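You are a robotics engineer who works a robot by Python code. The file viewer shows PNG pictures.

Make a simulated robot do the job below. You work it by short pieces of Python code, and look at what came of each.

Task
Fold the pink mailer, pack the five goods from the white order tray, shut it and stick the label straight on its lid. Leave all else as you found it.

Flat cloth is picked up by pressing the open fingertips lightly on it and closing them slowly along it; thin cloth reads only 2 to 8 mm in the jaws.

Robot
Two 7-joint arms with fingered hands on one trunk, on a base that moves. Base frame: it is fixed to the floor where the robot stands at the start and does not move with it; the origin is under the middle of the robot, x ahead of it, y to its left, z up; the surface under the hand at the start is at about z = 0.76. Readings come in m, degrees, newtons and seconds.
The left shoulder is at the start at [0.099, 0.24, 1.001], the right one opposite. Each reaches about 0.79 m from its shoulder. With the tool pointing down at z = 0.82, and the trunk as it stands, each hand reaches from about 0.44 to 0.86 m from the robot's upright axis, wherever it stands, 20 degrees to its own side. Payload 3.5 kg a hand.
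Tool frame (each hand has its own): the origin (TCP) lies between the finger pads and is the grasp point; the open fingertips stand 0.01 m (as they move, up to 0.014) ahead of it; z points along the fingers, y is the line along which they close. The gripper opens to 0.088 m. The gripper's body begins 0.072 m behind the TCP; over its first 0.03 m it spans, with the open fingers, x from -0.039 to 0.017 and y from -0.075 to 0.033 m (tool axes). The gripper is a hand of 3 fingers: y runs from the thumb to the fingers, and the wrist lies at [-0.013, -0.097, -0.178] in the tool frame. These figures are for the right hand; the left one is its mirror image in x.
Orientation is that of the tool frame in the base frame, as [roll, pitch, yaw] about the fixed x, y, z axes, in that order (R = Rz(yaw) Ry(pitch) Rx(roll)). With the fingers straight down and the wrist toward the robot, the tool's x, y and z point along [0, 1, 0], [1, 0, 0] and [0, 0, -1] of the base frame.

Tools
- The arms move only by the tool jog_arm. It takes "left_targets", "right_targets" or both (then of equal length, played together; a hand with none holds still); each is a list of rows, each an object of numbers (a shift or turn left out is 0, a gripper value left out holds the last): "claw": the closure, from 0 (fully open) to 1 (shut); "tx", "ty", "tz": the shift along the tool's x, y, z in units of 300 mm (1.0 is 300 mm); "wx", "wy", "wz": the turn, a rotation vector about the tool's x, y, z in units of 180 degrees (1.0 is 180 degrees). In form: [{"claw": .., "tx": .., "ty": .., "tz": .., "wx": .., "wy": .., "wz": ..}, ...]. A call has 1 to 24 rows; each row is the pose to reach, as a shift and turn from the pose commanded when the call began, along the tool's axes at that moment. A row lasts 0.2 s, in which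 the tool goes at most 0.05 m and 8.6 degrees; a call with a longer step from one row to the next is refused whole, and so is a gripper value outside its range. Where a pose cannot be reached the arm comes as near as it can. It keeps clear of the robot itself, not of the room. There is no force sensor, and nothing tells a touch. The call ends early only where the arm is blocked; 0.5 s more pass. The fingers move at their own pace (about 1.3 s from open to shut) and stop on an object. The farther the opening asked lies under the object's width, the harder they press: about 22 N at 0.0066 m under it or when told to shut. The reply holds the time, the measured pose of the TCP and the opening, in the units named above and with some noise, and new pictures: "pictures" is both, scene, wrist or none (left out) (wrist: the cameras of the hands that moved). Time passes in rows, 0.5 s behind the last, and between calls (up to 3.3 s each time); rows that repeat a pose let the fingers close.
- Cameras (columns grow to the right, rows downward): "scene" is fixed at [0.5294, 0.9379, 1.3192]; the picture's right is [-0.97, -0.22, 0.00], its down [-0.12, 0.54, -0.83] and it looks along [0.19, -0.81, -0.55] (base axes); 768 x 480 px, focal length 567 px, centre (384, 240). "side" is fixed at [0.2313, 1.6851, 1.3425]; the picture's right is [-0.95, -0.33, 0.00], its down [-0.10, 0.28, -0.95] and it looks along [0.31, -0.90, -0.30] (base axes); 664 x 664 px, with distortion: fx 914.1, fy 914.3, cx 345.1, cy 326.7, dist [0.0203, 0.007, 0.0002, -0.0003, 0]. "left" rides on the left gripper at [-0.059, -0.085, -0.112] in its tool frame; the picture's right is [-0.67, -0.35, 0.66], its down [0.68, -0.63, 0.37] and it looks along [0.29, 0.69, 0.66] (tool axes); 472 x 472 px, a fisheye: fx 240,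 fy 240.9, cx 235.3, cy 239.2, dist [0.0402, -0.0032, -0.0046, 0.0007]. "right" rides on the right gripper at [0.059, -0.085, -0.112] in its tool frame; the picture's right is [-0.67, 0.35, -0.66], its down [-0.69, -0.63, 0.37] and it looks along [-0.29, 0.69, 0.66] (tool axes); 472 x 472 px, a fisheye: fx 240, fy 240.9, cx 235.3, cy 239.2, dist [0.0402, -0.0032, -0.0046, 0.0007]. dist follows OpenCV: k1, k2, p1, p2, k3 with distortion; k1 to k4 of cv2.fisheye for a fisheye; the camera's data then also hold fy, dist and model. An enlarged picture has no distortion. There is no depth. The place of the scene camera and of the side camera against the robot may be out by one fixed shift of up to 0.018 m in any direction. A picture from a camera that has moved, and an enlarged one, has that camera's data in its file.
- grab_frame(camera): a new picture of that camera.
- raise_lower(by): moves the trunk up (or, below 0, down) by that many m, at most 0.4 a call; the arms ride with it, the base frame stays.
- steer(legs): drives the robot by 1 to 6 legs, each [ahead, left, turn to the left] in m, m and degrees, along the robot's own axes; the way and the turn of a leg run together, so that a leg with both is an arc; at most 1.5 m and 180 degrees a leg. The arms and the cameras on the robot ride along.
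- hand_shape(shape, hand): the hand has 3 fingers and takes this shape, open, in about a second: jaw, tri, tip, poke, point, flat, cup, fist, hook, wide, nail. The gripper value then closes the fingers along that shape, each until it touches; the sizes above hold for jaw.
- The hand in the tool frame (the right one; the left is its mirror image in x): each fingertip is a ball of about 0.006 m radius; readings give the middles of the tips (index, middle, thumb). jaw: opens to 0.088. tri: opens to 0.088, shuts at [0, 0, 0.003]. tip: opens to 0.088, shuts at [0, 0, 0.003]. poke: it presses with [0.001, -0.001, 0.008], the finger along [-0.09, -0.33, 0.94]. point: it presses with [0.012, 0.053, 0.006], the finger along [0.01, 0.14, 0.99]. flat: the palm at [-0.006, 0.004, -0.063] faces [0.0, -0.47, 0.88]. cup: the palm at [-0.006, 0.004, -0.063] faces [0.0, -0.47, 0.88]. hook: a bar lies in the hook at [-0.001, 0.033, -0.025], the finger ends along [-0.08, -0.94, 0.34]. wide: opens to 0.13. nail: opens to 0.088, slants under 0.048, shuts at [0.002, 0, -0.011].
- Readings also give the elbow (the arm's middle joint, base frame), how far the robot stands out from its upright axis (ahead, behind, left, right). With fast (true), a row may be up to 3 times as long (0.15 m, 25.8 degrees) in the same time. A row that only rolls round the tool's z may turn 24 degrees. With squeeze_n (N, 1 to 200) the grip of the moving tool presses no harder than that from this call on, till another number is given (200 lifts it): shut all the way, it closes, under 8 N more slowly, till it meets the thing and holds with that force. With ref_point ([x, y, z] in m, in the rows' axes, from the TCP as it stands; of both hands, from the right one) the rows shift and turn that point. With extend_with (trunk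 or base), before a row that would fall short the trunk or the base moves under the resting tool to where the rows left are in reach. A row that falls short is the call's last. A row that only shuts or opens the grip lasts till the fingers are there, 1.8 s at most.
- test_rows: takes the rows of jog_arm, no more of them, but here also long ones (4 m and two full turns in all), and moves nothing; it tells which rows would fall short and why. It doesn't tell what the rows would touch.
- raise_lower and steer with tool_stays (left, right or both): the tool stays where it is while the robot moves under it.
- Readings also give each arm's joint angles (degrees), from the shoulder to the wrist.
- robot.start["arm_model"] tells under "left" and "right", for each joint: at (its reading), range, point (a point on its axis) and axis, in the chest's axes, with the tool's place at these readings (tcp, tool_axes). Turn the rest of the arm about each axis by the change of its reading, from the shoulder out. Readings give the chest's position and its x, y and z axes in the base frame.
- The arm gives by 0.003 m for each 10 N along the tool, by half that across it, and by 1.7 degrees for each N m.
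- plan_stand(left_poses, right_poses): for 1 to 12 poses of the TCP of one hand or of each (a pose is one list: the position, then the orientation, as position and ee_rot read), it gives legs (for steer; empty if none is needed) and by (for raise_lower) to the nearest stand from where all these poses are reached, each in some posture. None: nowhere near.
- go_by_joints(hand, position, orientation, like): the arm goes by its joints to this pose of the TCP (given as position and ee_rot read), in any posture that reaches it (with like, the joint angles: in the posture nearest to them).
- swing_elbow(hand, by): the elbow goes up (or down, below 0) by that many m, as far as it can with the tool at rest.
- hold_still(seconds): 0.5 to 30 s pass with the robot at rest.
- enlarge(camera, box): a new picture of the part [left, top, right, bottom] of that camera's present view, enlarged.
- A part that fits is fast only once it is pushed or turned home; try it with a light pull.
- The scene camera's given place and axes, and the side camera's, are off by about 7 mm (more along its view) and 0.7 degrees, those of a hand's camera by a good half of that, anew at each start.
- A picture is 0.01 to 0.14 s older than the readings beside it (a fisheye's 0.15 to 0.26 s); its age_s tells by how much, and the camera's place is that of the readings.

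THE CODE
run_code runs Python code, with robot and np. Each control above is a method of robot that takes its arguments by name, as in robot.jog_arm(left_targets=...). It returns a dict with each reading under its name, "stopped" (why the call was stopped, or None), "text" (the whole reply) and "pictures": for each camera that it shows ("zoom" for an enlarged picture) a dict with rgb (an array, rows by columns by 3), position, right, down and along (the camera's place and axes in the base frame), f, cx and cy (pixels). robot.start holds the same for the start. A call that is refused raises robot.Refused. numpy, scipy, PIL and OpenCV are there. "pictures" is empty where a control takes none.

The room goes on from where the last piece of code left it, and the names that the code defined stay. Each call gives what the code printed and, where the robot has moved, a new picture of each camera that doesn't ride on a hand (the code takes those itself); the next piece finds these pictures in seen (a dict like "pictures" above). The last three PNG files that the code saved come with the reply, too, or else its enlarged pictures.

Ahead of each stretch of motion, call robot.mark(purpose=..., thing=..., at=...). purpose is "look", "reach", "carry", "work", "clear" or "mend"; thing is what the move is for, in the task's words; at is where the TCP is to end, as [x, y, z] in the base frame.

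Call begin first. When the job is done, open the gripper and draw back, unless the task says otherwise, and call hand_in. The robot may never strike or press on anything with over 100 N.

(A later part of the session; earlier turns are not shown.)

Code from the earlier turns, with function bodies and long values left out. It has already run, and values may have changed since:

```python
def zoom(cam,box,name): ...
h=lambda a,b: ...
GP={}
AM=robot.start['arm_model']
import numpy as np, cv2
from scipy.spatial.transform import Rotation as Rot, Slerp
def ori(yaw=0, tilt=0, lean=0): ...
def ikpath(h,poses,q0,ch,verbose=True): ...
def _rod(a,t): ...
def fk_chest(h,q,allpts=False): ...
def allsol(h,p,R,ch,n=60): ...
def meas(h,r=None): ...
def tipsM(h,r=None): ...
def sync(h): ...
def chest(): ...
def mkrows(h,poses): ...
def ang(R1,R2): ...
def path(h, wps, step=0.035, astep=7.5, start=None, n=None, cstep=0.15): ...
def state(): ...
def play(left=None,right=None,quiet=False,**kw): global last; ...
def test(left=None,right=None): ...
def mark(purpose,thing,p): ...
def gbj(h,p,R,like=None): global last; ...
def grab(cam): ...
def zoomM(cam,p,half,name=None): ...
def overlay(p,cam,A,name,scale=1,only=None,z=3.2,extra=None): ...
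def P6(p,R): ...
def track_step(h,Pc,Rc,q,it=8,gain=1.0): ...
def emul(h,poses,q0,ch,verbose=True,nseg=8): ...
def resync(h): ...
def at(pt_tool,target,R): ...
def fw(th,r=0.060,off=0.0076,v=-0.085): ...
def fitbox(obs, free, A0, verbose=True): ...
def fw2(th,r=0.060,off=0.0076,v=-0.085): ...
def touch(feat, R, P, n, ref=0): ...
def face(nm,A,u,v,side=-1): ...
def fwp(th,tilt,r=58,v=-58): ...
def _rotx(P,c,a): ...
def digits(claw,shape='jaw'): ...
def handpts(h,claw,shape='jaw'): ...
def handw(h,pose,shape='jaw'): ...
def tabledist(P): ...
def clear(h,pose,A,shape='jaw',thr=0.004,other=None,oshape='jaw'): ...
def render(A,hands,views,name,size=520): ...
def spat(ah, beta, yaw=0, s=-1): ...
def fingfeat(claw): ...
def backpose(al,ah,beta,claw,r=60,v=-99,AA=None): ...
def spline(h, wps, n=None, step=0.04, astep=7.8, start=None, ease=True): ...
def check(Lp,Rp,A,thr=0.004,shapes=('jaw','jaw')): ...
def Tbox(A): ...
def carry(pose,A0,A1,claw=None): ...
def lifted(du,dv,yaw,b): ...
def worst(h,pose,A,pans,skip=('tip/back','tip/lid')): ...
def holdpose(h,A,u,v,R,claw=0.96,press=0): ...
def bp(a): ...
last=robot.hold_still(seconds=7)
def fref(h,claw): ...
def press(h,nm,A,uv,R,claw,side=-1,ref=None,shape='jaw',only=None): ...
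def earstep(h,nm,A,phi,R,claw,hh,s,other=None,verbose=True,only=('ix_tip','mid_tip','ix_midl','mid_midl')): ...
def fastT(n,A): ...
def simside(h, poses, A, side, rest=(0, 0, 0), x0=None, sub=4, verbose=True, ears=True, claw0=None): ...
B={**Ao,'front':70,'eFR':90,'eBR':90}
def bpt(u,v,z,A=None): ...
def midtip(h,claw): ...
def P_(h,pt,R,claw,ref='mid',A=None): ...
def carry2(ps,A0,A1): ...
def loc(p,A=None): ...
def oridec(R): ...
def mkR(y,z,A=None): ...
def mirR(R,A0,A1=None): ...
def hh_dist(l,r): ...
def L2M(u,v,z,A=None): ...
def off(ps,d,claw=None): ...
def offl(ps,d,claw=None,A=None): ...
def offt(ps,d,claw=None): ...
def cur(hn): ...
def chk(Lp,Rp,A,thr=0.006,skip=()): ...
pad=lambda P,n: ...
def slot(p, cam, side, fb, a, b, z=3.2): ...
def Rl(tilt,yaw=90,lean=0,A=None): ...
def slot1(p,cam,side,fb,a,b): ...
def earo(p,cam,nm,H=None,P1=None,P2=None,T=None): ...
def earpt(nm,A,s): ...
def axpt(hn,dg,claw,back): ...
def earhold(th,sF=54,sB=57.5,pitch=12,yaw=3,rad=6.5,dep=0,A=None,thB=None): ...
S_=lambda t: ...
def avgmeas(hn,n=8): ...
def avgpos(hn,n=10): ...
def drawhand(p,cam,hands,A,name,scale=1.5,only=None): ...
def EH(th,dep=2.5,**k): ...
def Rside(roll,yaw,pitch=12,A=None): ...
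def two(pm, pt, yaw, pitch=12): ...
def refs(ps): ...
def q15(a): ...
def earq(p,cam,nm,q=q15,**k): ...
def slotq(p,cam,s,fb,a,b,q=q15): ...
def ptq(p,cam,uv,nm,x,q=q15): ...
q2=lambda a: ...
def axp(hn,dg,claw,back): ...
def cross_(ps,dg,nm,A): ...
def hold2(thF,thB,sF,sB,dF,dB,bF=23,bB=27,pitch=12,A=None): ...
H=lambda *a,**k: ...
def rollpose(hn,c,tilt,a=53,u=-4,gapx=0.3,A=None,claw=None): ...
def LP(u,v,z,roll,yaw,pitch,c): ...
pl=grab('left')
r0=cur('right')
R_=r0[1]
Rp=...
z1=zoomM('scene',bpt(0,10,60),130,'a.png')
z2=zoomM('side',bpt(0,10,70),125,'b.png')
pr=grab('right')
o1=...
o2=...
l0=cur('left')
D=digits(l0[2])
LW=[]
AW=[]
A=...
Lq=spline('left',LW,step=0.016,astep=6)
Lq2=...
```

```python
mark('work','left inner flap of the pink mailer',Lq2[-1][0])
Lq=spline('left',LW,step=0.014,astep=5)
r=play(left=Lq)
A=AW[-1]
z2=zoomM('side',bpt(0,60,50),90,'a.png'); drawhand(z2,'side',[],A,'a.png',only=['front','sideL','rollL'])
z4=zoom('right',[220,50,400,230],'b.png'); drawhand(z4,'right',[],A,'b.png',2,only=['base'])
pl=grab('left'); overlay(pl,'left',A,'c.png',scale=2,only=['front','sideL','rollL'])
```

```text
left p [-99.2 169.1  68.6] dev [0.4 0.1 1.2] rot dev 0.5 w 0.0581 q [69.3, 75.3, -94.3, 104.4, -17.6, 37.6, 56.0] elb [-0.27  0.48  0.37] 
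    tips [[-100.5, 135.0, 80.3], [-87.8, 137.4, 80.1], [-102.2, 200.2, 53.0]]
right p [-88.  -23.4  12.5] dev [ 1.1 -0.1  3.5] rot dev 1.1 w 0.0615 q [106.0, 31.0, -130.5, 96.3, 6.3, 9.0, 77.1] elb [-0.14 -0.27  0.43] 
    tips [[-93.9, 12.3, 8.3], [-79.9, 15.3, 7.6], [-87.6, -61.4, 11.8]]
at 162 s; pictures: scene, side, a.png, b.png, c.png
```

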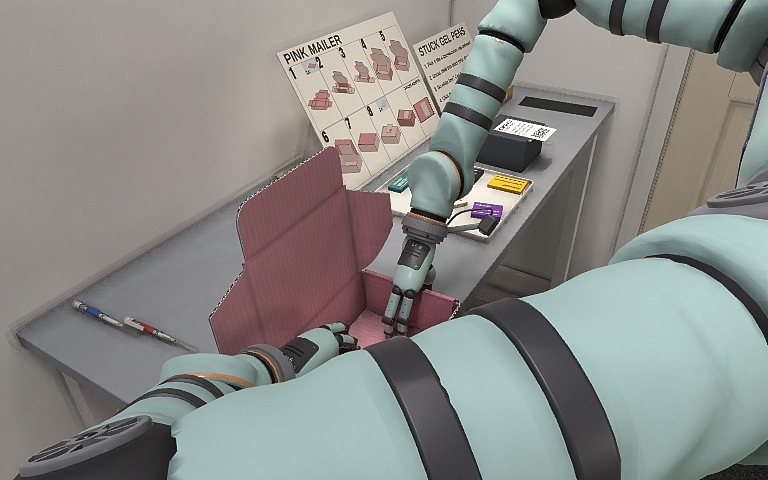

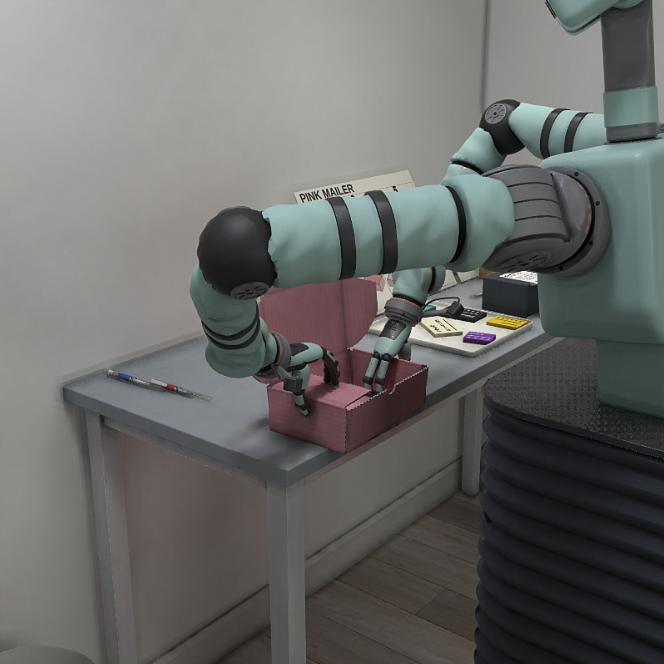

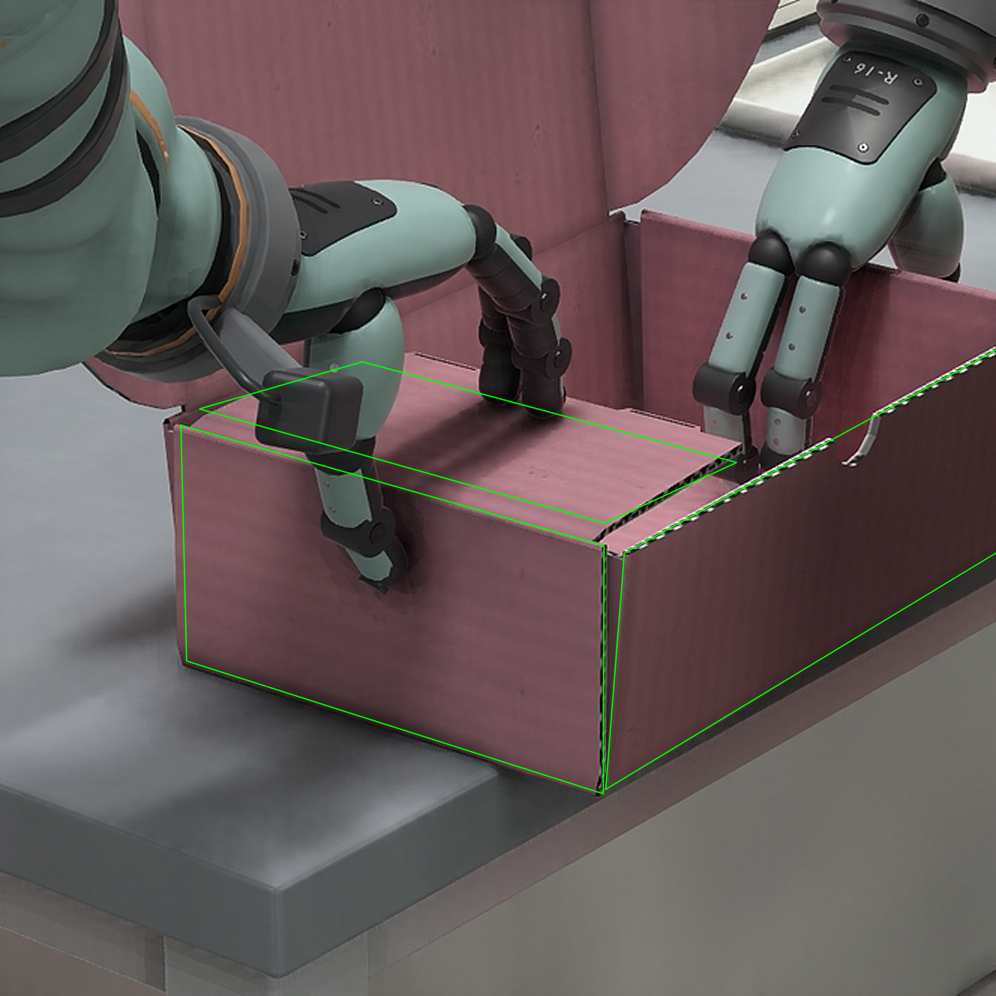

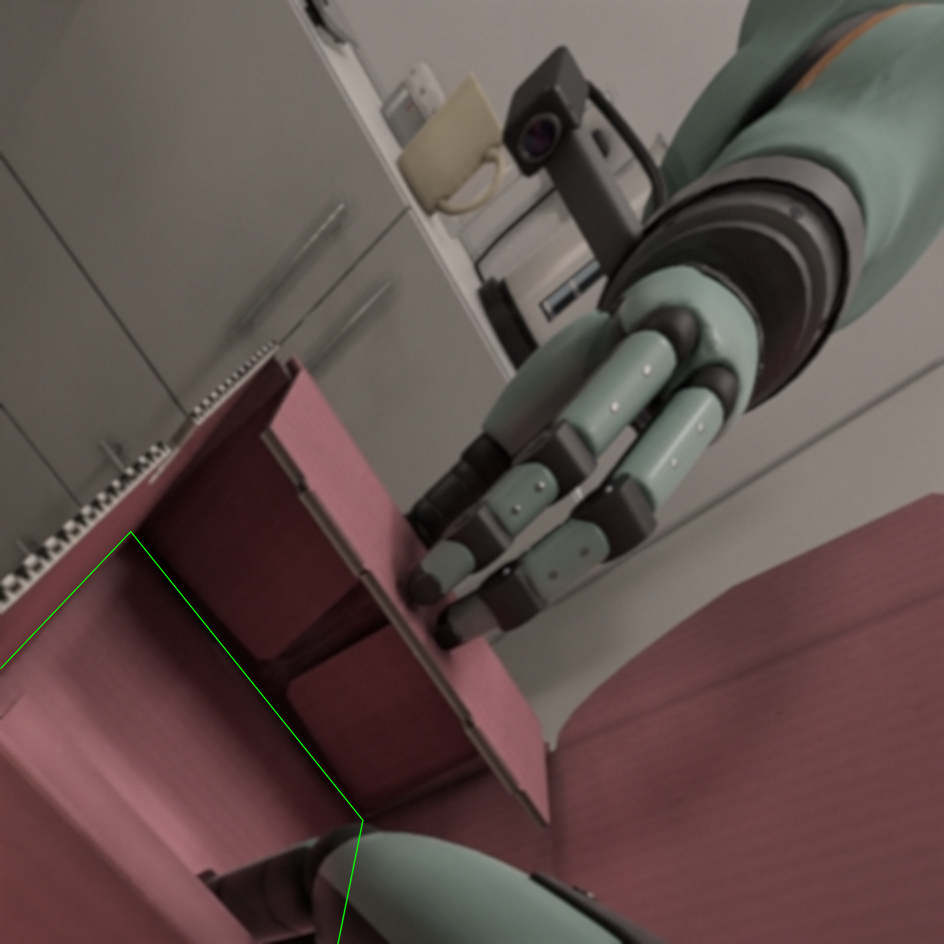

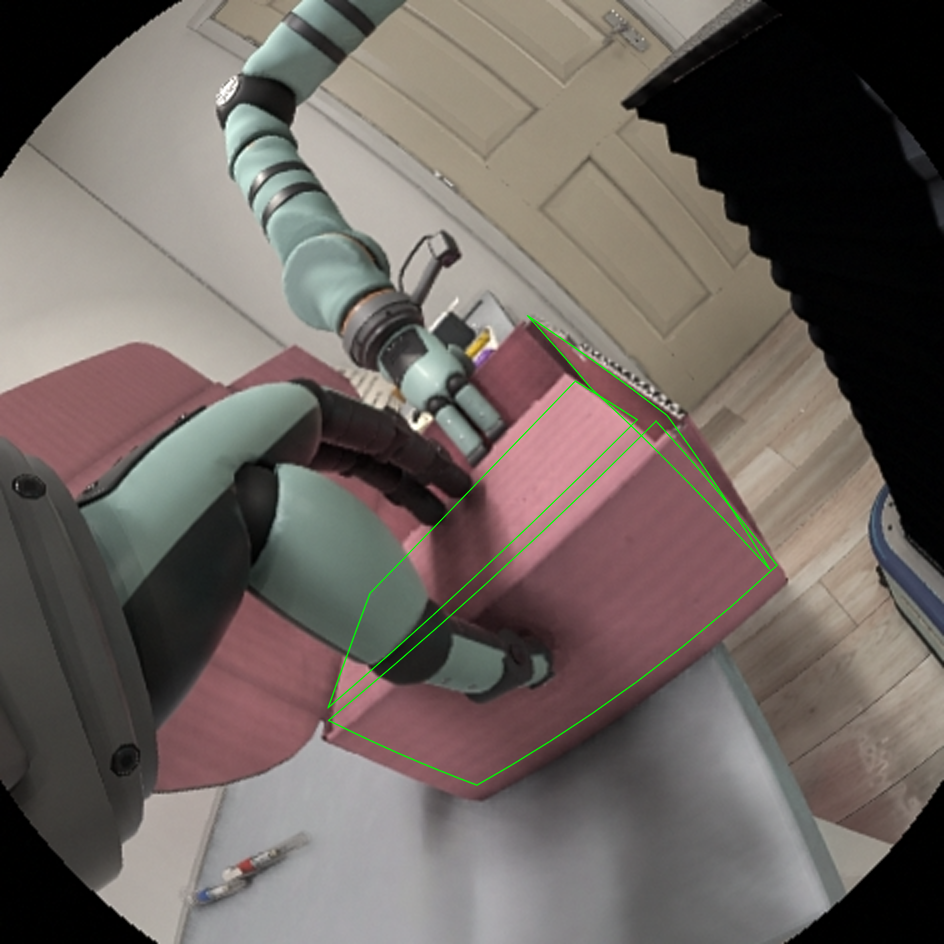

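```python
Lq2=[rollpose('left',c,t,a=a,u=0) for c,t,a in((106,20,50.5),(117,14.5,50),(128,10,49.5),(139,6,49),(150,3,49),(160,0.5,49))]
e=Lq2[-1]; zf=e[0][2]-0.001
def pin(v,t,cl,z): p=bpt(-2,v,0); p[2]=z; return (p,Rl(t,-90),cl)
Lq3=[pin(102.5,-1,0.8,zf),pin(105.5,-2,0.88,zf),pin(107.5,-3,1.0,zf+0.0005),pin(107.5,-3,1.0,zf+0.0015)]
for p in Lq2+Lq3: print(np.round(loc(p[0]),1),round(p[2],2))
r=play(left=Lq2+Lq3)
z4=zoom('right',[235,90,385,240],'b.png')
z2=zoomM('side',bpt(0,60,50),90,'a.png')
pl=grab('left'); overlay(pl,'left',B,'c.png',scale=2,only=['front','sideL'])
```

```text
[-2. 87. 60.] 0.38
[-2.  87.9 53.9] 0.43
[-2.  90.1 47.6] 0.48
[-2.  92.3 42. ] 0.56
[-2.  95.9 36.4] 0.63
[-2.  98.9 32.1] 0.72
[ -2.  102.5  31.1] 0.8
[ -2.  105.5  31.1] 0.88
[ -2.  107.5  31.6] 1.0
[ -2.  107.5  32.6] 1.0
left p [-100.9  187.2   31. ] dev [ 0.3 -2.2 -1.6] rot dev 0.2 w 0.0277 q [99.9, 63.9, -129.3, 108.1, -32.0, 18.3, 90.2] elb [-0.21  0.41  0.44] 
    tips [[-105.2, 166.9, 27.8], [-89.1, 168.4, 26.5], [-101.8, 202.1, 30.6]]
right p [-88.1 -23.7  12.7] dev [ 1.  -0.4  3.7] rot dev 1.0 w 0.0615 q [106.0, 31.0, -130.4, 96.4, 6.3, 9.0, 77.0] elb [-0.14 -0.27  0.43] 
    tips [[-94.1, 12.0, 8.5], [-80.2, 15.0, 7.8], [-87.6, -61.6, 12.0]]
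at 165 s; pictures: scene, side, b.png, a.png, c.png
```

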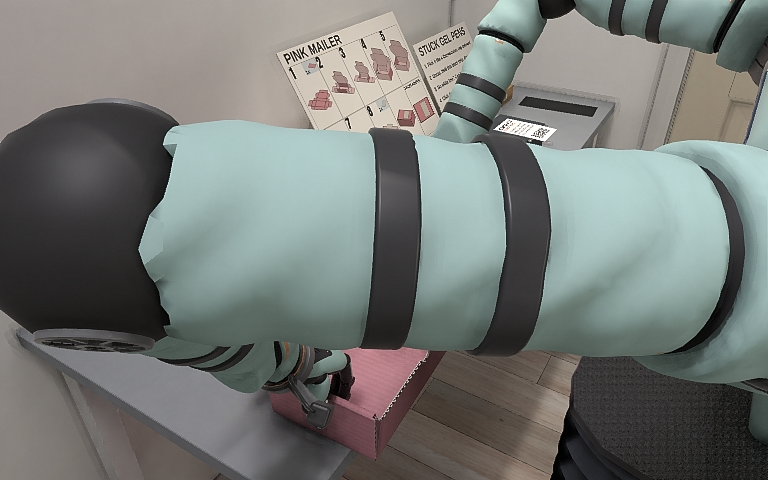

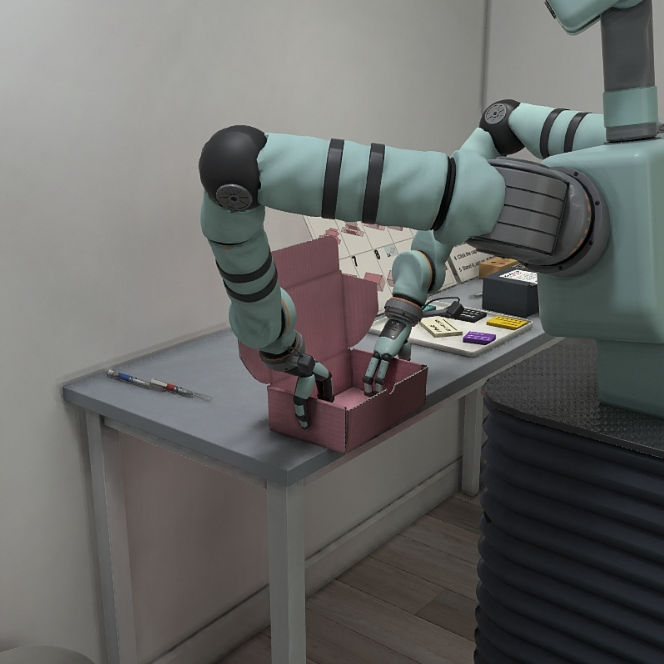

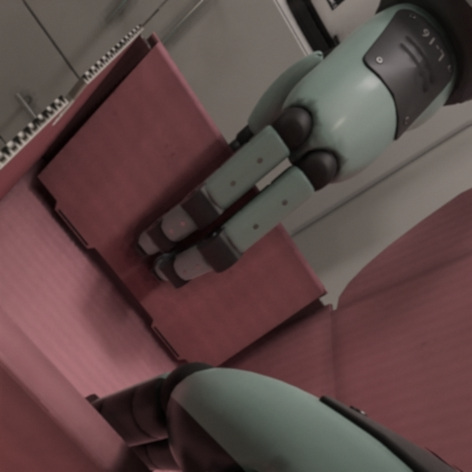

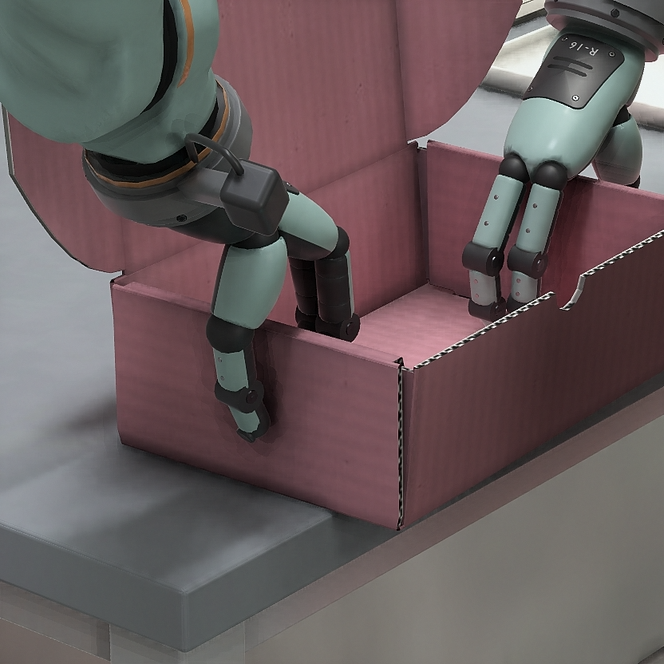

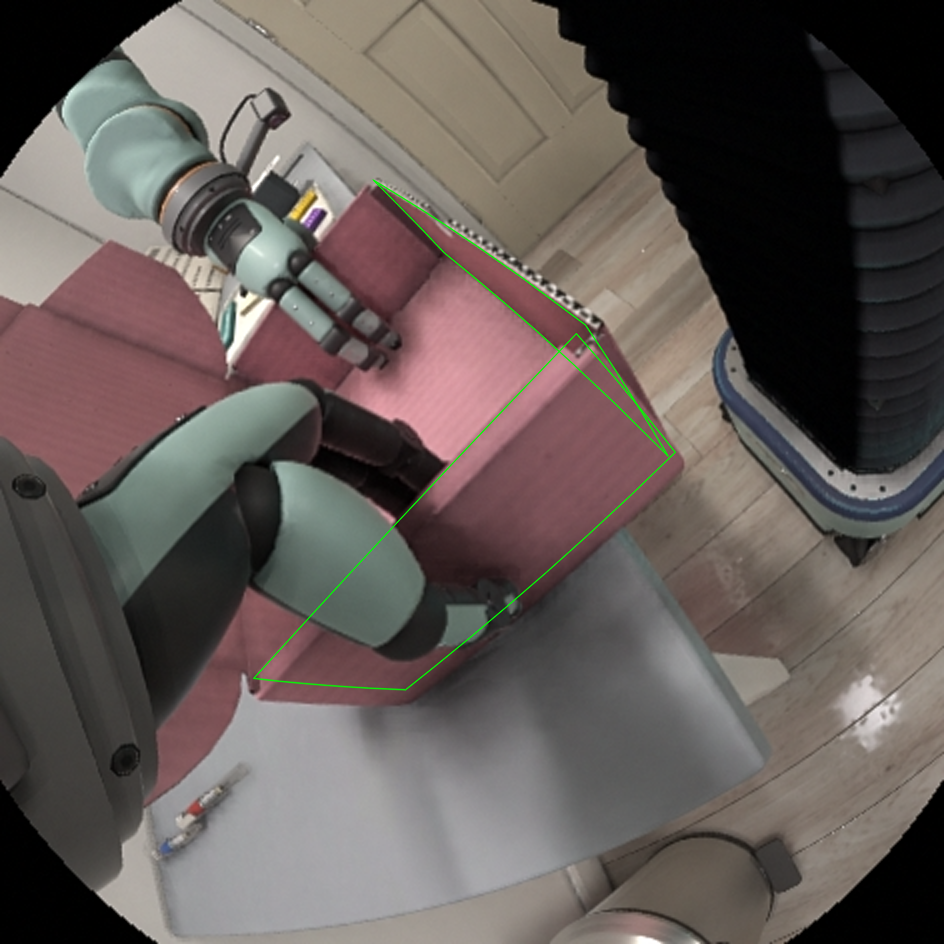

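```python
l0=cur('left')
r=play(left=[off(l0,(0,0,1.5)),off(l0,(0,0,3)),off(l0,(0,0,3))])
z4=zoom('right',[245,130,335,220],'b.png')
z2=zoomM('side',bpt(-30,100,40),55,'a.png')
```

```text
left p [-100.5  190.6   33.8] dev [ 0.7  1.3 -1.8] rot dev 0.2 w 0.0171 q [100.3, 64.3, -129.5, 108.2, -32.1, 18.7, 90.1] elb [-0.21  0.41  0.44] 
    tips [[-105.0, 179.3, 31.4], [-90.2, 178.7, 31.1], [-101.4, 200.0, 33.0]]
right p [-87.6 -24.5  14.4] dev [ 1.5 -1.1  5.4] rot dev 1.0 w 0.0612 q [106.1, 31.0, -130.5, 96.4, 6.3, 8.9, 77.1] elb [-0.14 -0.27  0.43] 
    tips [[-93.6, 11.3, 10.2], [-79.4, 13.0, 9.9], [-87.2, -62.4, 13.8]]
at 166 s; pictures: scene, side, b.png, a.png
```

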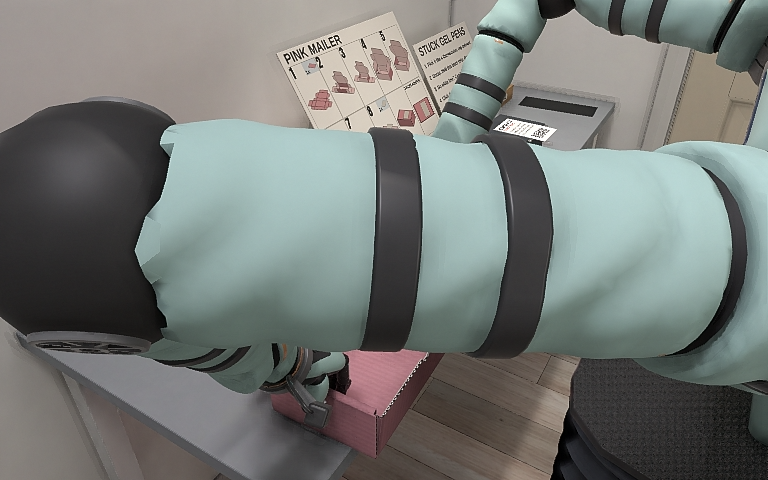

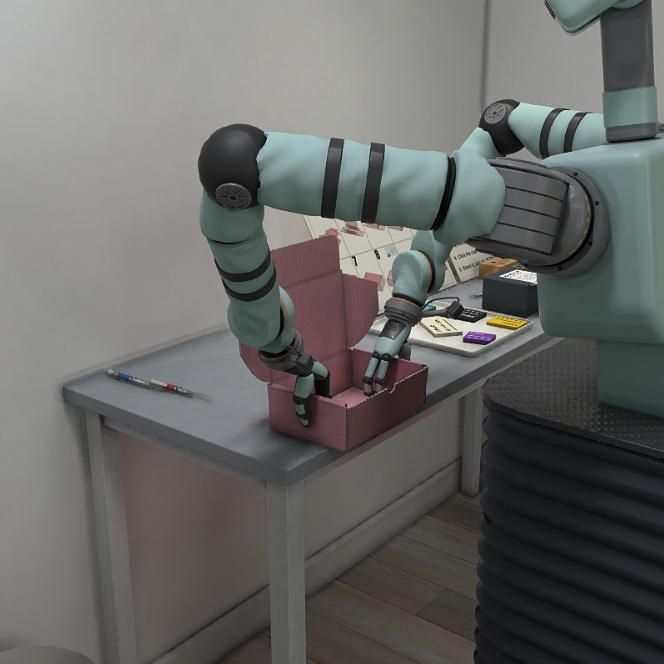

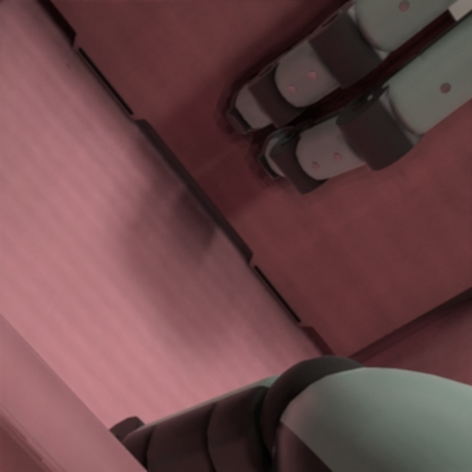

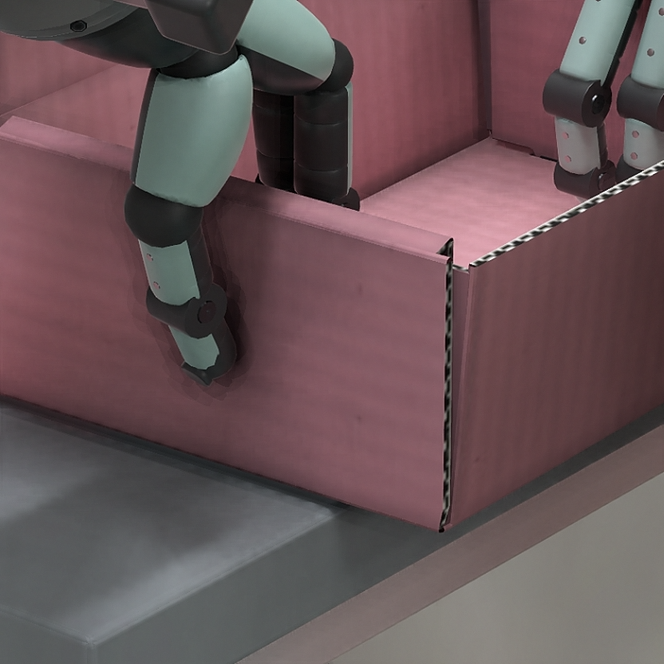

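```python
l0=cur('left')
r=play(left=[off(l0,(0,1,0.5)),off(l0,(0,1.5,1)),off(l0,(0,1.5,1))])
z4=zoom('right',[245,130,335,220],'b.png')
z2=zoomM('side',bpt(-30,100,40),55,'a.png')
```

```text
left p [-101.   191.6   34. ] dev [ 0.2  0.8 -2.6] rot dev 0.2 w 0.0103 q [100.3, 64.5, -129.5, 108.3, -32.2, 18.8, 89.9] elb [-0.21  0.42  0.44] 
    tips [[-104.2, 182.7, 31.0], [-91.5, 182.8, 31.8], [-101.7, 199.5, 34.0]]
right p [-87.3 -24.9  14.5] dev [ 1.8 -1.6  5.5] rot dev 1.0 w 0.0611 q [106.1, 31.0, -130.5, 96.4, 6.3, 8.9, 77.1] elb [-0.14 -0.27  0.43] 
    tips [[-93.2, 10.9, 10.3], [-79.0, 12.5, 10.0], [-87.0, -62.9, 13.9]]
at 167 s; pictures: scene, side, b.png, a.png
```

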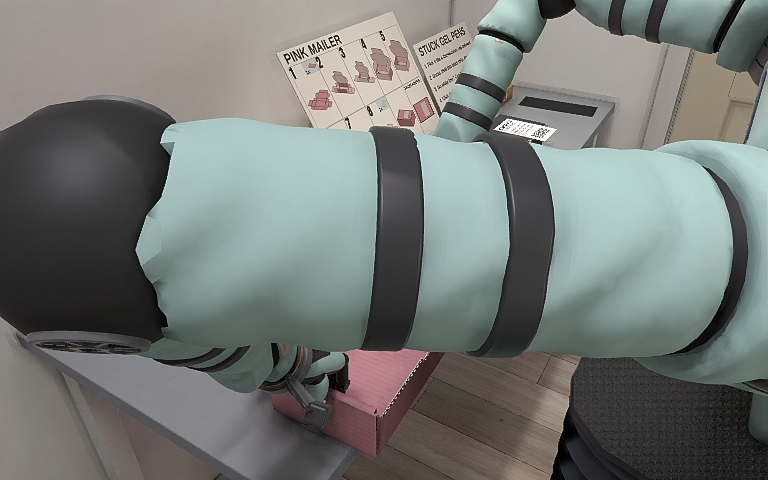

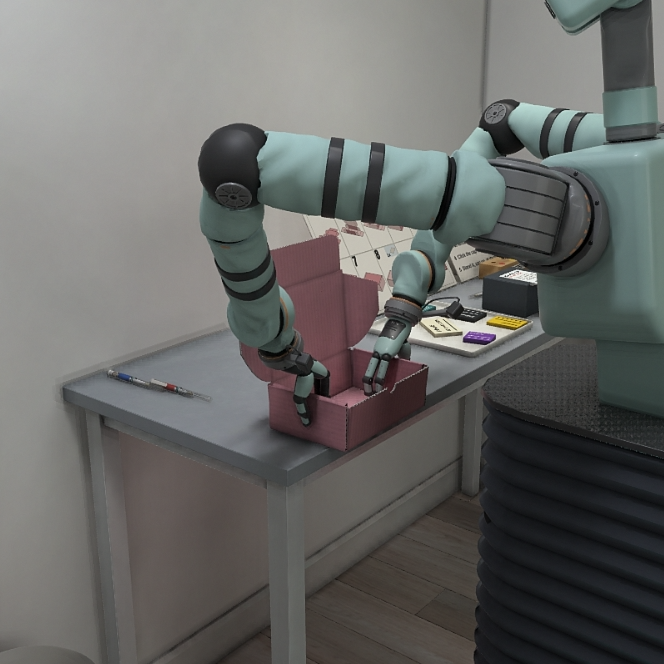

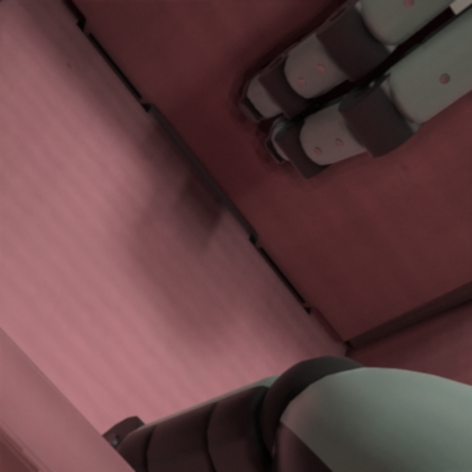

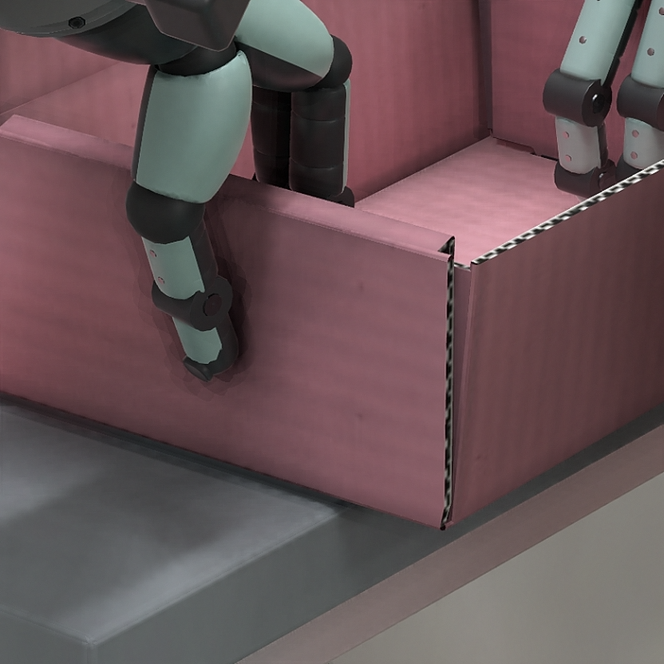

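```python
l0=cur('left')
r=play(left=[off(l0,(0,-0.5,-3)),off(l0,(0,-1,-6)),off(l0,(0,-1,-7))])
z4=zoom('right',[245,130,335,220],'b.png')
z2=zoomM('side',bpt(-30,100,40),55,'a.png'); z5=zoomM('side',bpt(0,-100,40),55,'c.png')
```

```text
left p [-100.5  190.2   32. ] dev [0.6 0.3 2.4] rot dev 0.2 w 0.0099 q [99.6, 64.1, -129.2, 107.8, -32.0, 18.6, 89.7] elb [-0.21  0.42  0.44] 
    tips [[-104.1, 181.3, 31.0], [-90.3, 182.5, 30.0], [-101.2, 198.1, 32.0]]
right p [-87.2 -23.3  13.7] dev [1.9 0.1 4.7] rot dev 0.8 w 0.0608 q [106.1, 31.0, -130.5, 96.3, 6.3, 8.9, 77.1] elb [-0.14 -0.27  0.43] 
    tips [[-93.2, 12.5, 9.3], [-79.1, 14.2, 9.1], [-86.7, -61.2, 13.2]]
at 168 s; pictures: scene, side, b.png, a.png, c.png
```

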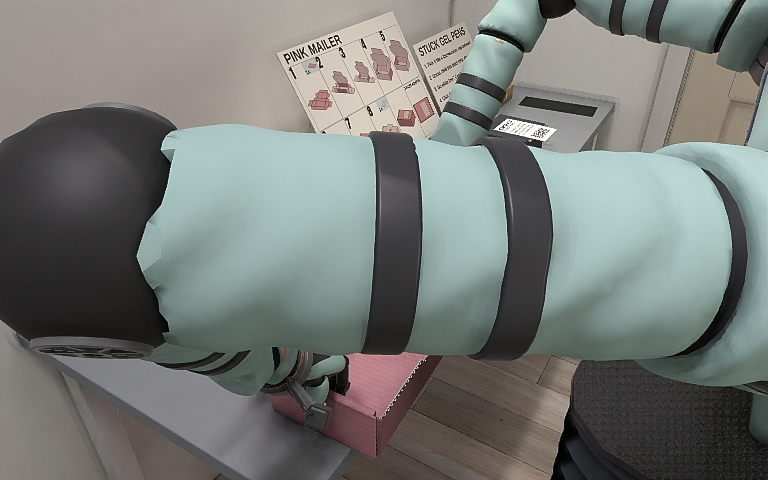

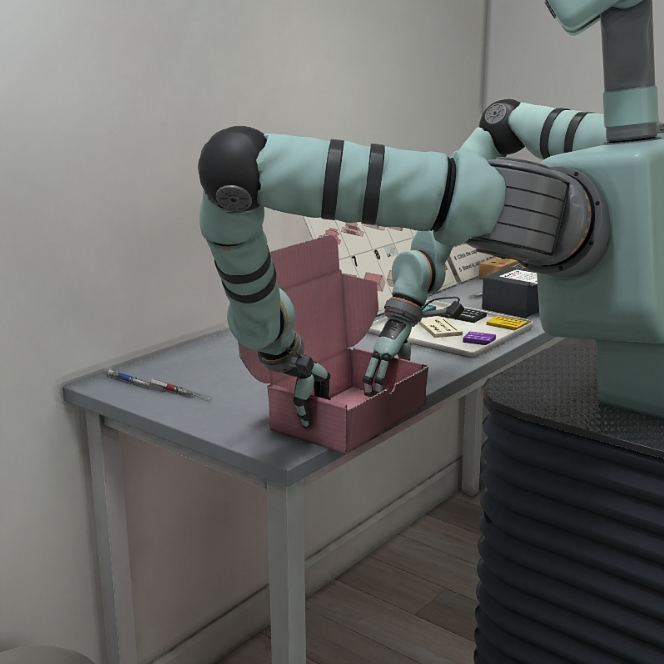

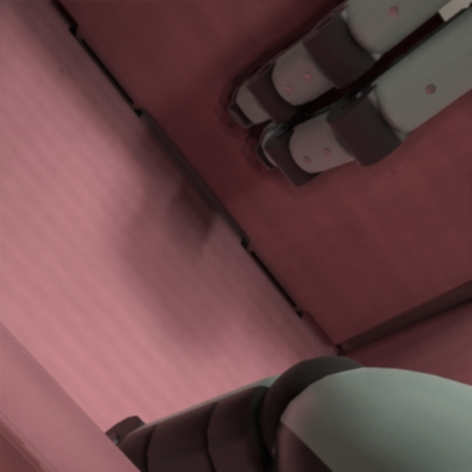

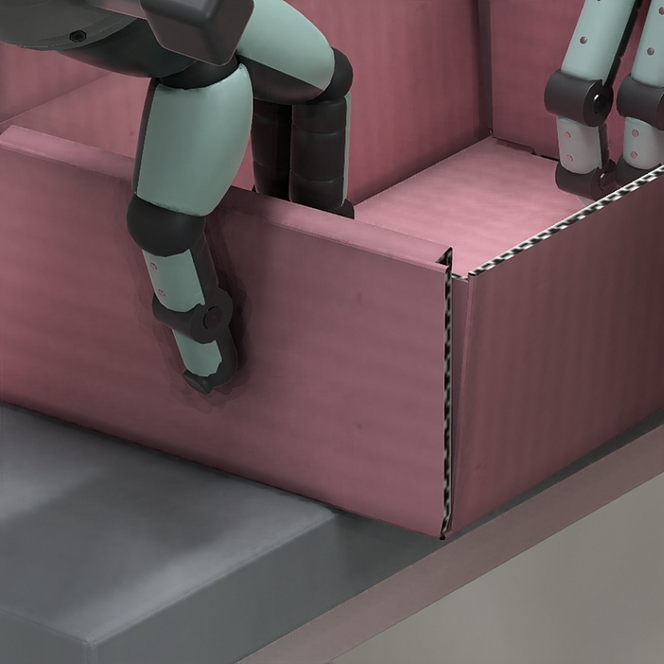

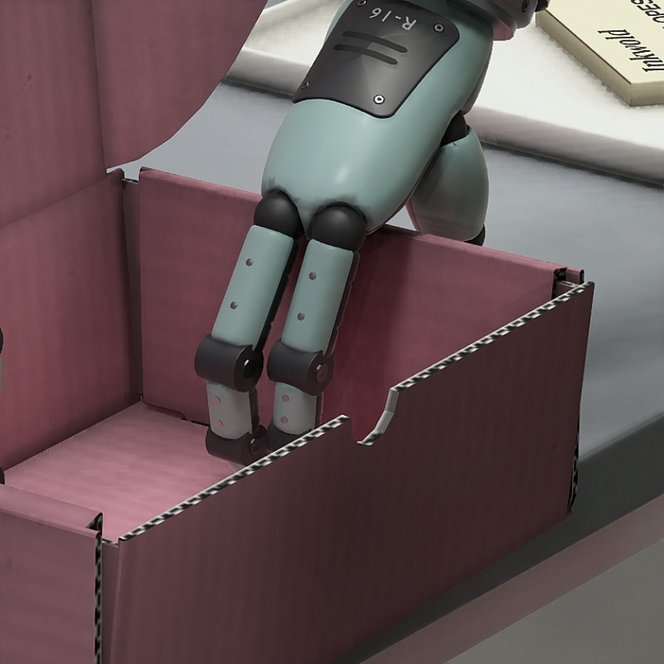

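```python
z3=zoomM('left',bpt(0,-104,10),70,'a.png')
z5=zoomM('side',bpt(45,-104,10),22,'b.png'); z6=zoomM('side',bpt(-65,-107,70),18,'c.png')
```

```text
at 168 s; pictures: a.png, b.png, c.png
```

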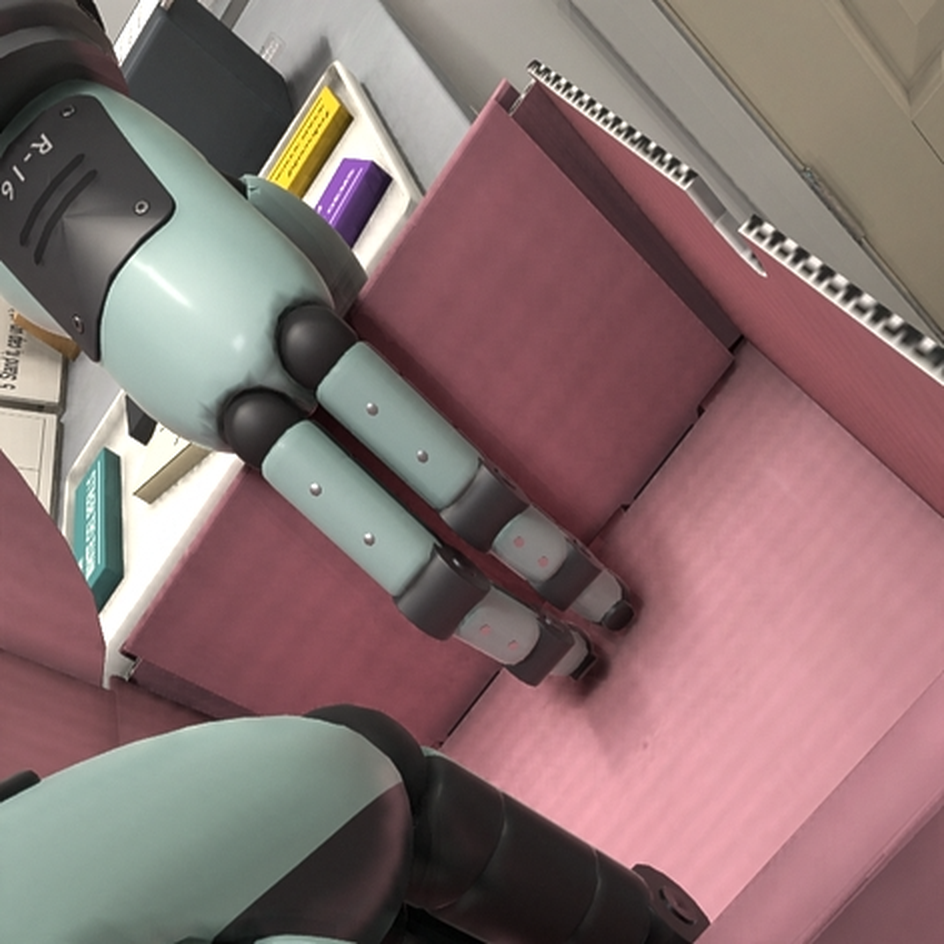

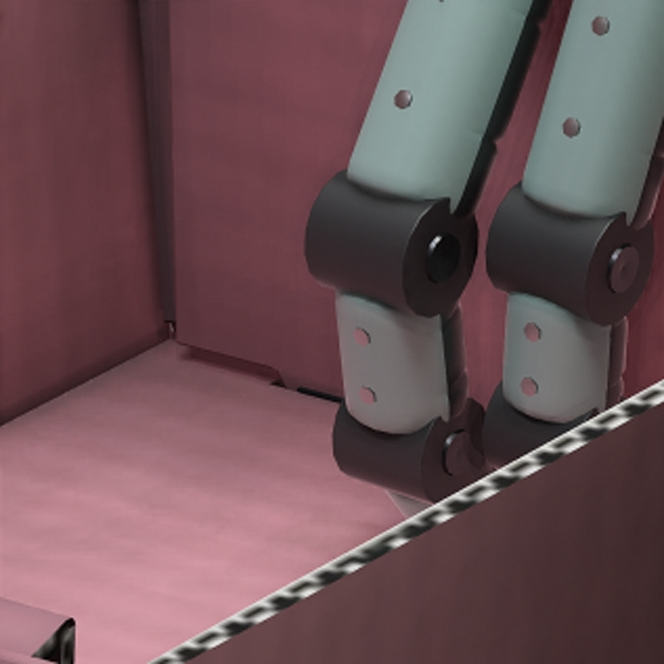

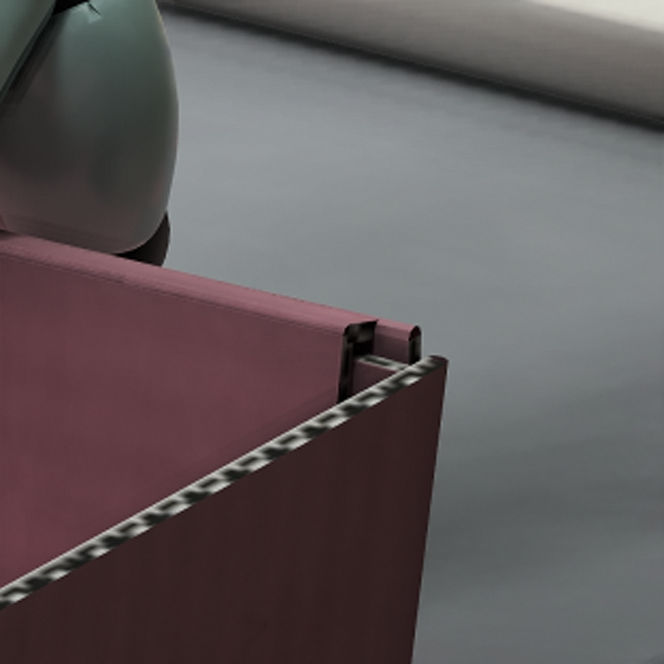

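```python
B.update(sideL=90,spineL=90,rollL=90,eFL=90,eBL=90)
print(GP)
ch=chest(); print(np.round(ch[0],3),np.round(ch[1],2))
def chs(dv=0,dz=0,du=0):
    # chest for a shifted base / lowered trunk (bow approximated)
    c,A=ch; a=np.radians(-dz/0.12*7); Ry_=Rot.from_euler('y',a).as_matrix()
    return (c+np.array([du-dz*0.45,dv,dz]),Ry_@A)
G5={'teal':((146,-411),3),'black':((68,-479),95.6),'black-':((68,-479),-84.4),'yellow':((-39,-484),95.5),'yellowL':((-39,-484),5.5),'beige':((50,-372),55),'purple':((-50,-363),108),'purpleL':((-50,-363),18)}
for st in((0,0),(0,-0.12),(-0.15,0),(-0.15,-0.08)):
    print('stand',st)
    for k,((u,v),yw) in G5.items():
        s=allsol('right',np.array([u,v,12])/1000,ori(yw,0),chs(*st),n=16)
        print('  ',k,[(round(m),np.round(q).astype(int).tolist()) for m,q,e in s[:2]])
print(AM['right']['range'])
print(last['text'][-900:] if isinstance(last,dict) and 'text' in last else type(last))
```

```text
{'teal': array([[ 0.1635, -0.4796,  0.0131],
       [ 0.1359, -0.4815,  0.0131],
       [ 0.1289, -0.3422,  0.0131],
       [ 0.157 , -0.3395,  0.0131]]), 'black': array([[ 0.1154, -0.5034,  0.0127],
       [ 0.0267, -0.5133,  0.0127],
       [ 0.0208, -0.4547,  0.0127],
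       [ 0.1094, -0.446 ,  0.0127]]), 'yellow': array([[-0.0029, -0.5067,  0.0139],
       [-0.0715, -0.5126,  0.0139],
       [-0.0748, -0.462 ,  0.0139],
       [-0.0075, -0.4555,  0.0139]]), 'beige': array([[ 0.1051, -0.3747,  0.0131],
       [ 0.0723, -0.4232,  0.0131],
       [-0.0061, -0.3698,  0.0131],
       [ 0.0277, -0.3202,  0.0131]]), 'purple': array([[-0.0171, -0.3759,  0.0146],
       [-0.0692, -0.3931,  0.0146],
       [-0.0819, -0.3504,  0.0146],
       [-0.03  , -0.3332,  0.0146]])}
[-0.502 -0.008  0.38 ] [[ 0.99 -0.    0.15]
 [ 0.    1.    0.  ]
 [-0.15 -0.    0.99]]
stand (0, 0)
   teal [(44, [63, 53, -66, 46, 93, -38, 14]), (44, [50, 39, -15, 46, 64, -59, 8])]
   black []
   black- [(53, [47, 32, -7, 55, 31, -109, 119]), (27, [60, 4, 60, 56, -41, -83, 81])]
   yellow [(34, [54, 62, -60, 36, -87, 104, 26]), (33, [45, 52, -15, 35, 130, -122, -76])]
   yellowL [(54, [9, 52, 4, 90, 73, -67, 12]), (52, [31, 86, -54, 92, 77, -25, 28])]
   beige [(60, [64, 65, -82, 62, -55, 48, 94]), (55, [39, 32, 12, 60, 88, -100, -36])]
   purple [(65, [46, 61, -47, 67, -99, 99, 45]), (28, [84, 7, 119, 67, -22, -136, -120])]
   purpleL [(39, [10, 51, -7, 105, 68, -69, 20]), (37, [56, 85, -84, 107, 47, -25, 60])]
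stand (0, -0.12)
   teal [(63, [47, 46, 2, 81, 69, -92, 30]), (62, [84, 80, -84, 82, 92, -42, 38])]
   black [(24, [91, 63, -116, 26, -51, 115, 17]), (24, [78, 63, -61, 26, -101, 124, 21])]
   black- [(27, [63, 4, 49, 88, -19, -114, 75]), (25, [102, 78, -107, 88, -139, 95, -86])]
   yellow [(59, [46, 88, -41, 73, -82, 104, 43]), (12, [34, 60, 12, 72, -152, 152, 23])]
   yellowL [(30, [91, 7, 106, 113, 95, 132, 30]), (28, [104, 14, 119, 113, -10, -115, -76])]
   beige [(53, [70, 89, -70, 91, -68, 52, 113]), (43, [40, 73, -19, 89, 121, -77, -21])]
   purple [(7, [34, 52, 6, 93, 157, -153, -17]), (6, [-52, 141, 28, 86, -27, 74, 32])]
   purpleL [(20, [-24, 117, 12, 124, -125, 23, -137]), (16, [112, -4, 125, 128, -7, -119, -82])]
stand (-0.15, 0)
   teal [(57, [52, 34, -32, 61, 53, -64, 40]), (40, [84, 46, -107, 62, 75, -29, 65])]
   black []
   black- [(20, [51, -3, 27, 63, -16, -110, 109]), (17, [80, 43, -95, 64, -147, 100, -79])]
   yellow [(71, [50, 65, -57, 73, -84, 80, 65]), (28, [33, 31, 9, 72, 114, -136, -41])]
   yellowL [(35, [13, 44, -9, 109, 55, -77, 42]), (34, [38, 76, -57, 110, 48, -50, 73])]
   beige [(62, [42, 39, -27, 76, 90, -73, -16]), (31, [41, 38, -25, 76, -133, 75, 122])]
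   purple [(62, [60, 57, -68, 82, -86, 74, 73]), (43, [41, 43, -31, 81, 121, -103, -49])]
   purpleL [(30, [24, 47, -32, 114, 51, -76, 53]), (29, [79, 66, -106, 115, 33, -47, 102])]
stand (-0.15, -0.08)
   teal [(59, [72, 60, -66, 85, 70, -61, 66]), (55, [49, 32, -12, 84, 54, -91, 46])]
   black [(56, [63, 57, -41, 58, -105, 104, 59]), (24, [95, 10, 114, 59, -11, -140, -91])]
   black- [(17, [50, 5, 12, 85, 19, -147, 127]), (8, [60, -15, 41, 86, -30, -114, 91])]
   yellow [(51, [60, 83, -63, 93, -73, 75, 73]), (19, [32, 46, 4, 91, -145, 133, 56])]
   yellowL [(19, [18, 22, 16, 125, 66, -117, 39]), (19, [26, 84, -30, 125, 62, -62, 71])]
   beige [(48, [42, 45, -17, 96, 93, -89, 1]), (38, [98, 71, -109, 97, 123, -24, -22])]
   purple [(43, [68, 71, -67, 101, -82, 73, 84]), (30, [58, 67, -52, 100, 134, -83, -48])]
   purpleL [(14, [21, 8, 4, 130, 60, -125, 38]), (2, [28, -21, 23, 130, 129, 130, 95])]
[[-66.0, 170.0], [-23.0, 147.0], [-147.0, 147.0], [2.0, 144.0], [-164.0, 164.0], [-164.0, 164.0], [-172.0, 172.0]]
.0, -16.5]
left_gripper_width: 0.0099
left_shape: jaw
left_fingertips: [[-0.0042, 0.0086, 0.0006], [0.0096, 0.0085, 0.0016], [-0.0001, -0.0079, 0.0004]]
left_joint angles: [99.6, 64.1, -129.2, 107.8, -32.0, 18.6, 89.7]
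left_elbow: [0.659, 0.785, 1.2015]
right_position: [0.6201, 0.3297, 0.7747]
right_ee_rot: [-177.7, 0.4, 160.5]
right_gripper_width: 0.0608
right_shape: jaw
right_fingertips: [[0.0052, 0.036, 0.0029], [-0.009, 0.0374, 0.0032], [0.0004, -0.0379, 0.002]]
right_joint angles: [106.1, 31.0, -130.5, 96.3, 6.3, 8.9, 77.1]
right_elbow: [0.4823, 0.1165, 1.1906]
left joints allow a turn about the tool's z of: [250.0, -120.0]
trunk travel left (down, up): [-0.22, 0.234]
robot x, y, heading: [0.2213, 0.4938, -20.6]
stands out: [0.49, 0.25, 0.503, 0.326]
chest position: [0.238, 0.4913, 1.1415]
chest axes: [[0.9258, -0.3476, -0.1485], [0.3513, 0.9363, -0.0012], [0.1394, -0.0511, 0.9889]]
at 168 s; pictures: none, as the robot has not moved
```

```python
Bt={**B,'du':0.0,'dv':-50.0,'yaw':0.0}
l0=cur('left'); r0=cur('right')
l1=off(l0,(0,0,4)); l2=carry2(l1,B,Bt)
Lp=[off(l0,(0,0,2)),l1,l1,l1]+spline('left',[l2],start=l1,n=7)
# ease in/out
ts=np.array([0.06,0.2,0.4,0.6,0.8,0.94,1.0]); sl=Slerp([0,1],Rot.from_matrix([l1[1],l2[1]]))
Lp=[off(l0,(0,0,2)),l1,l1]+[(l1[0]+t*(l2[0]-l1[0]),sl(t).as_matrix(),1.0) for t in ts]
AL=[B]*3+[{**B,'du':B['du']*(1-t),'dv':B['dv']+t*(-50-B['dv']),'yaw':B['yaw']*(1-t)} for t in ts]
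hov=(np.array([0.02,-0.375,0.11]),ori(55,1),0.15)
Rp=spline('right',[off(r0,(0,-2,45)),(r0[0]+[0.0,-0.03,0.095],ori(88,0),0.28),(np.array([-0.05,-0.20,0.12]),ori(72,0),0.2),hov],step=0.046)
print(len(Lp),len(Rp)); n=max(len(Lp),len(Rp))
chk(pad(Lp,n),pad(Rp,n),pad(AL,n),0.015,skip=('sideL','rollL','eFL','eBL','spineL'))
test(left=pad(Lp,n),right=pad(Rp,n))
qR=[106.1,31.0,-130.5,96.3,6.3,8.9,77.1]
q,_=emul('right',Rp+[(np.array([0.05,-0.372,0.012]),ori(55,1),0.15)],qR,ch)
```

```text
10 11
0 L [ -2 108  32]  | R [  -6 -107   50]  | 
1 L [ -2 108  34]  | R [  -7 -122   91]  | 
2 L [ -2 108  34]  | R [  -8 -148  108]  | 
3 L [ -2 108  34]  | R [  -7 -177  114]  | 
4 L [ -2 108  34]  | R [  -7 -201  118]  | 
5 L [ -2 108  34]  | R [  -9 -217  120]  | 
6 L [ -2 108  34]  | R [ -12 -228  120]  | 
7 L [ -2 108  34]  | R [ -13 -240  119]  | 
8 L [ -2 108  34]  | R [  -9 -259  118]  | 
9 L [ -2 108  34]  | R [   3 -288  115]  | 
10 L [ -2 108  34]  | R [  20 -325  110]  | 
every row is in reach
left fingertips at the last pose, as now bent (base frame): [[0.722, 0.369, 0.793], [0.734, 0.364, 0.792], [0.731, 0.382, 0.794]]
right fingertips at the last pose, as now bent (base frame): [[0.622, -0.014, 0.869], [0.632, -0.025, 0.869], [0.564, -0.06, 0.868]]
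     [-0.089 -0.025  0.05 ] err 0.000 marg 17 [ 109.   34. -128.   99.  -21.   12.  104.] elbow [-0.15 -0.28  0.45]
     [-0.089 -0.04   0.091] err 0.000 marg 20 [ 111.   43. -124.  105.  -37.   14.  119.] elbow [-0.16 -0.32  0.47]
     [-0.088 -0.066  0.108] err 0.000 marg 23 [ 111.   50. -123.  110.  -46.   15.  126.] elbow [-0.17 -0.35  0.48]
     [-0.08  -0.103  0.114] err 0.000 marg 25 [ 109.   58. -121.  111.  -55.   18.  132.] elbow [-0.19 -0.39  0.48]
     [-0.068 -0.145  0.118] err 0.000 marg 27 [ 101.   67. -112.  111.  -66.   26.  134.] elbow [-0.22 -0.44  0.46]
     [-0.054 -0.187  0.12 ] err 0.000 marg 33 [  91.   74. -101.  109.  -72.   34.  133.] elbow [-0.24 -0.47  0.43]
     [-0.041 -0.226  0.12 ] err 0.000 marg 35 [ 82.  78. -90. 107. -74.  39. 129.] elbow [-0.27 -0.49  0.41]
     [-0.028 -0.264  0.119] err 0.000 marg 38 [ 75.  80. -82. 102. -74.  43. 124.] elbow [-0.28 -0.5   0.4 ]
     [-0.013 -0.301  0.118] err 0.000 marg 42 [ 69.  82. -77.  97. -72.  47. 119.] elbow [-0.29 -0.51  0.39]
     [ 0.003 -0.338  0.115] err 0.000 marg 48 [ 65.  81. -72.  90. -70.  50. 114.] elbow [-0.3  -0.51  0.38]
     [ 0.02  -0.375  0.11 ] err 0.000 marg 55 [ 63.  80. -69.  82. -68.  53. 108.] elbow [-0.3  -0.51  0.38]
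     [ 0.05  -0.372  0.012] err 0.000 marg 59 [ 58.  64. -69.  61. -65.  52.  96.] elbow [-0.26 -0.47  0.31]
at 168 s; pictures: scene, side
```

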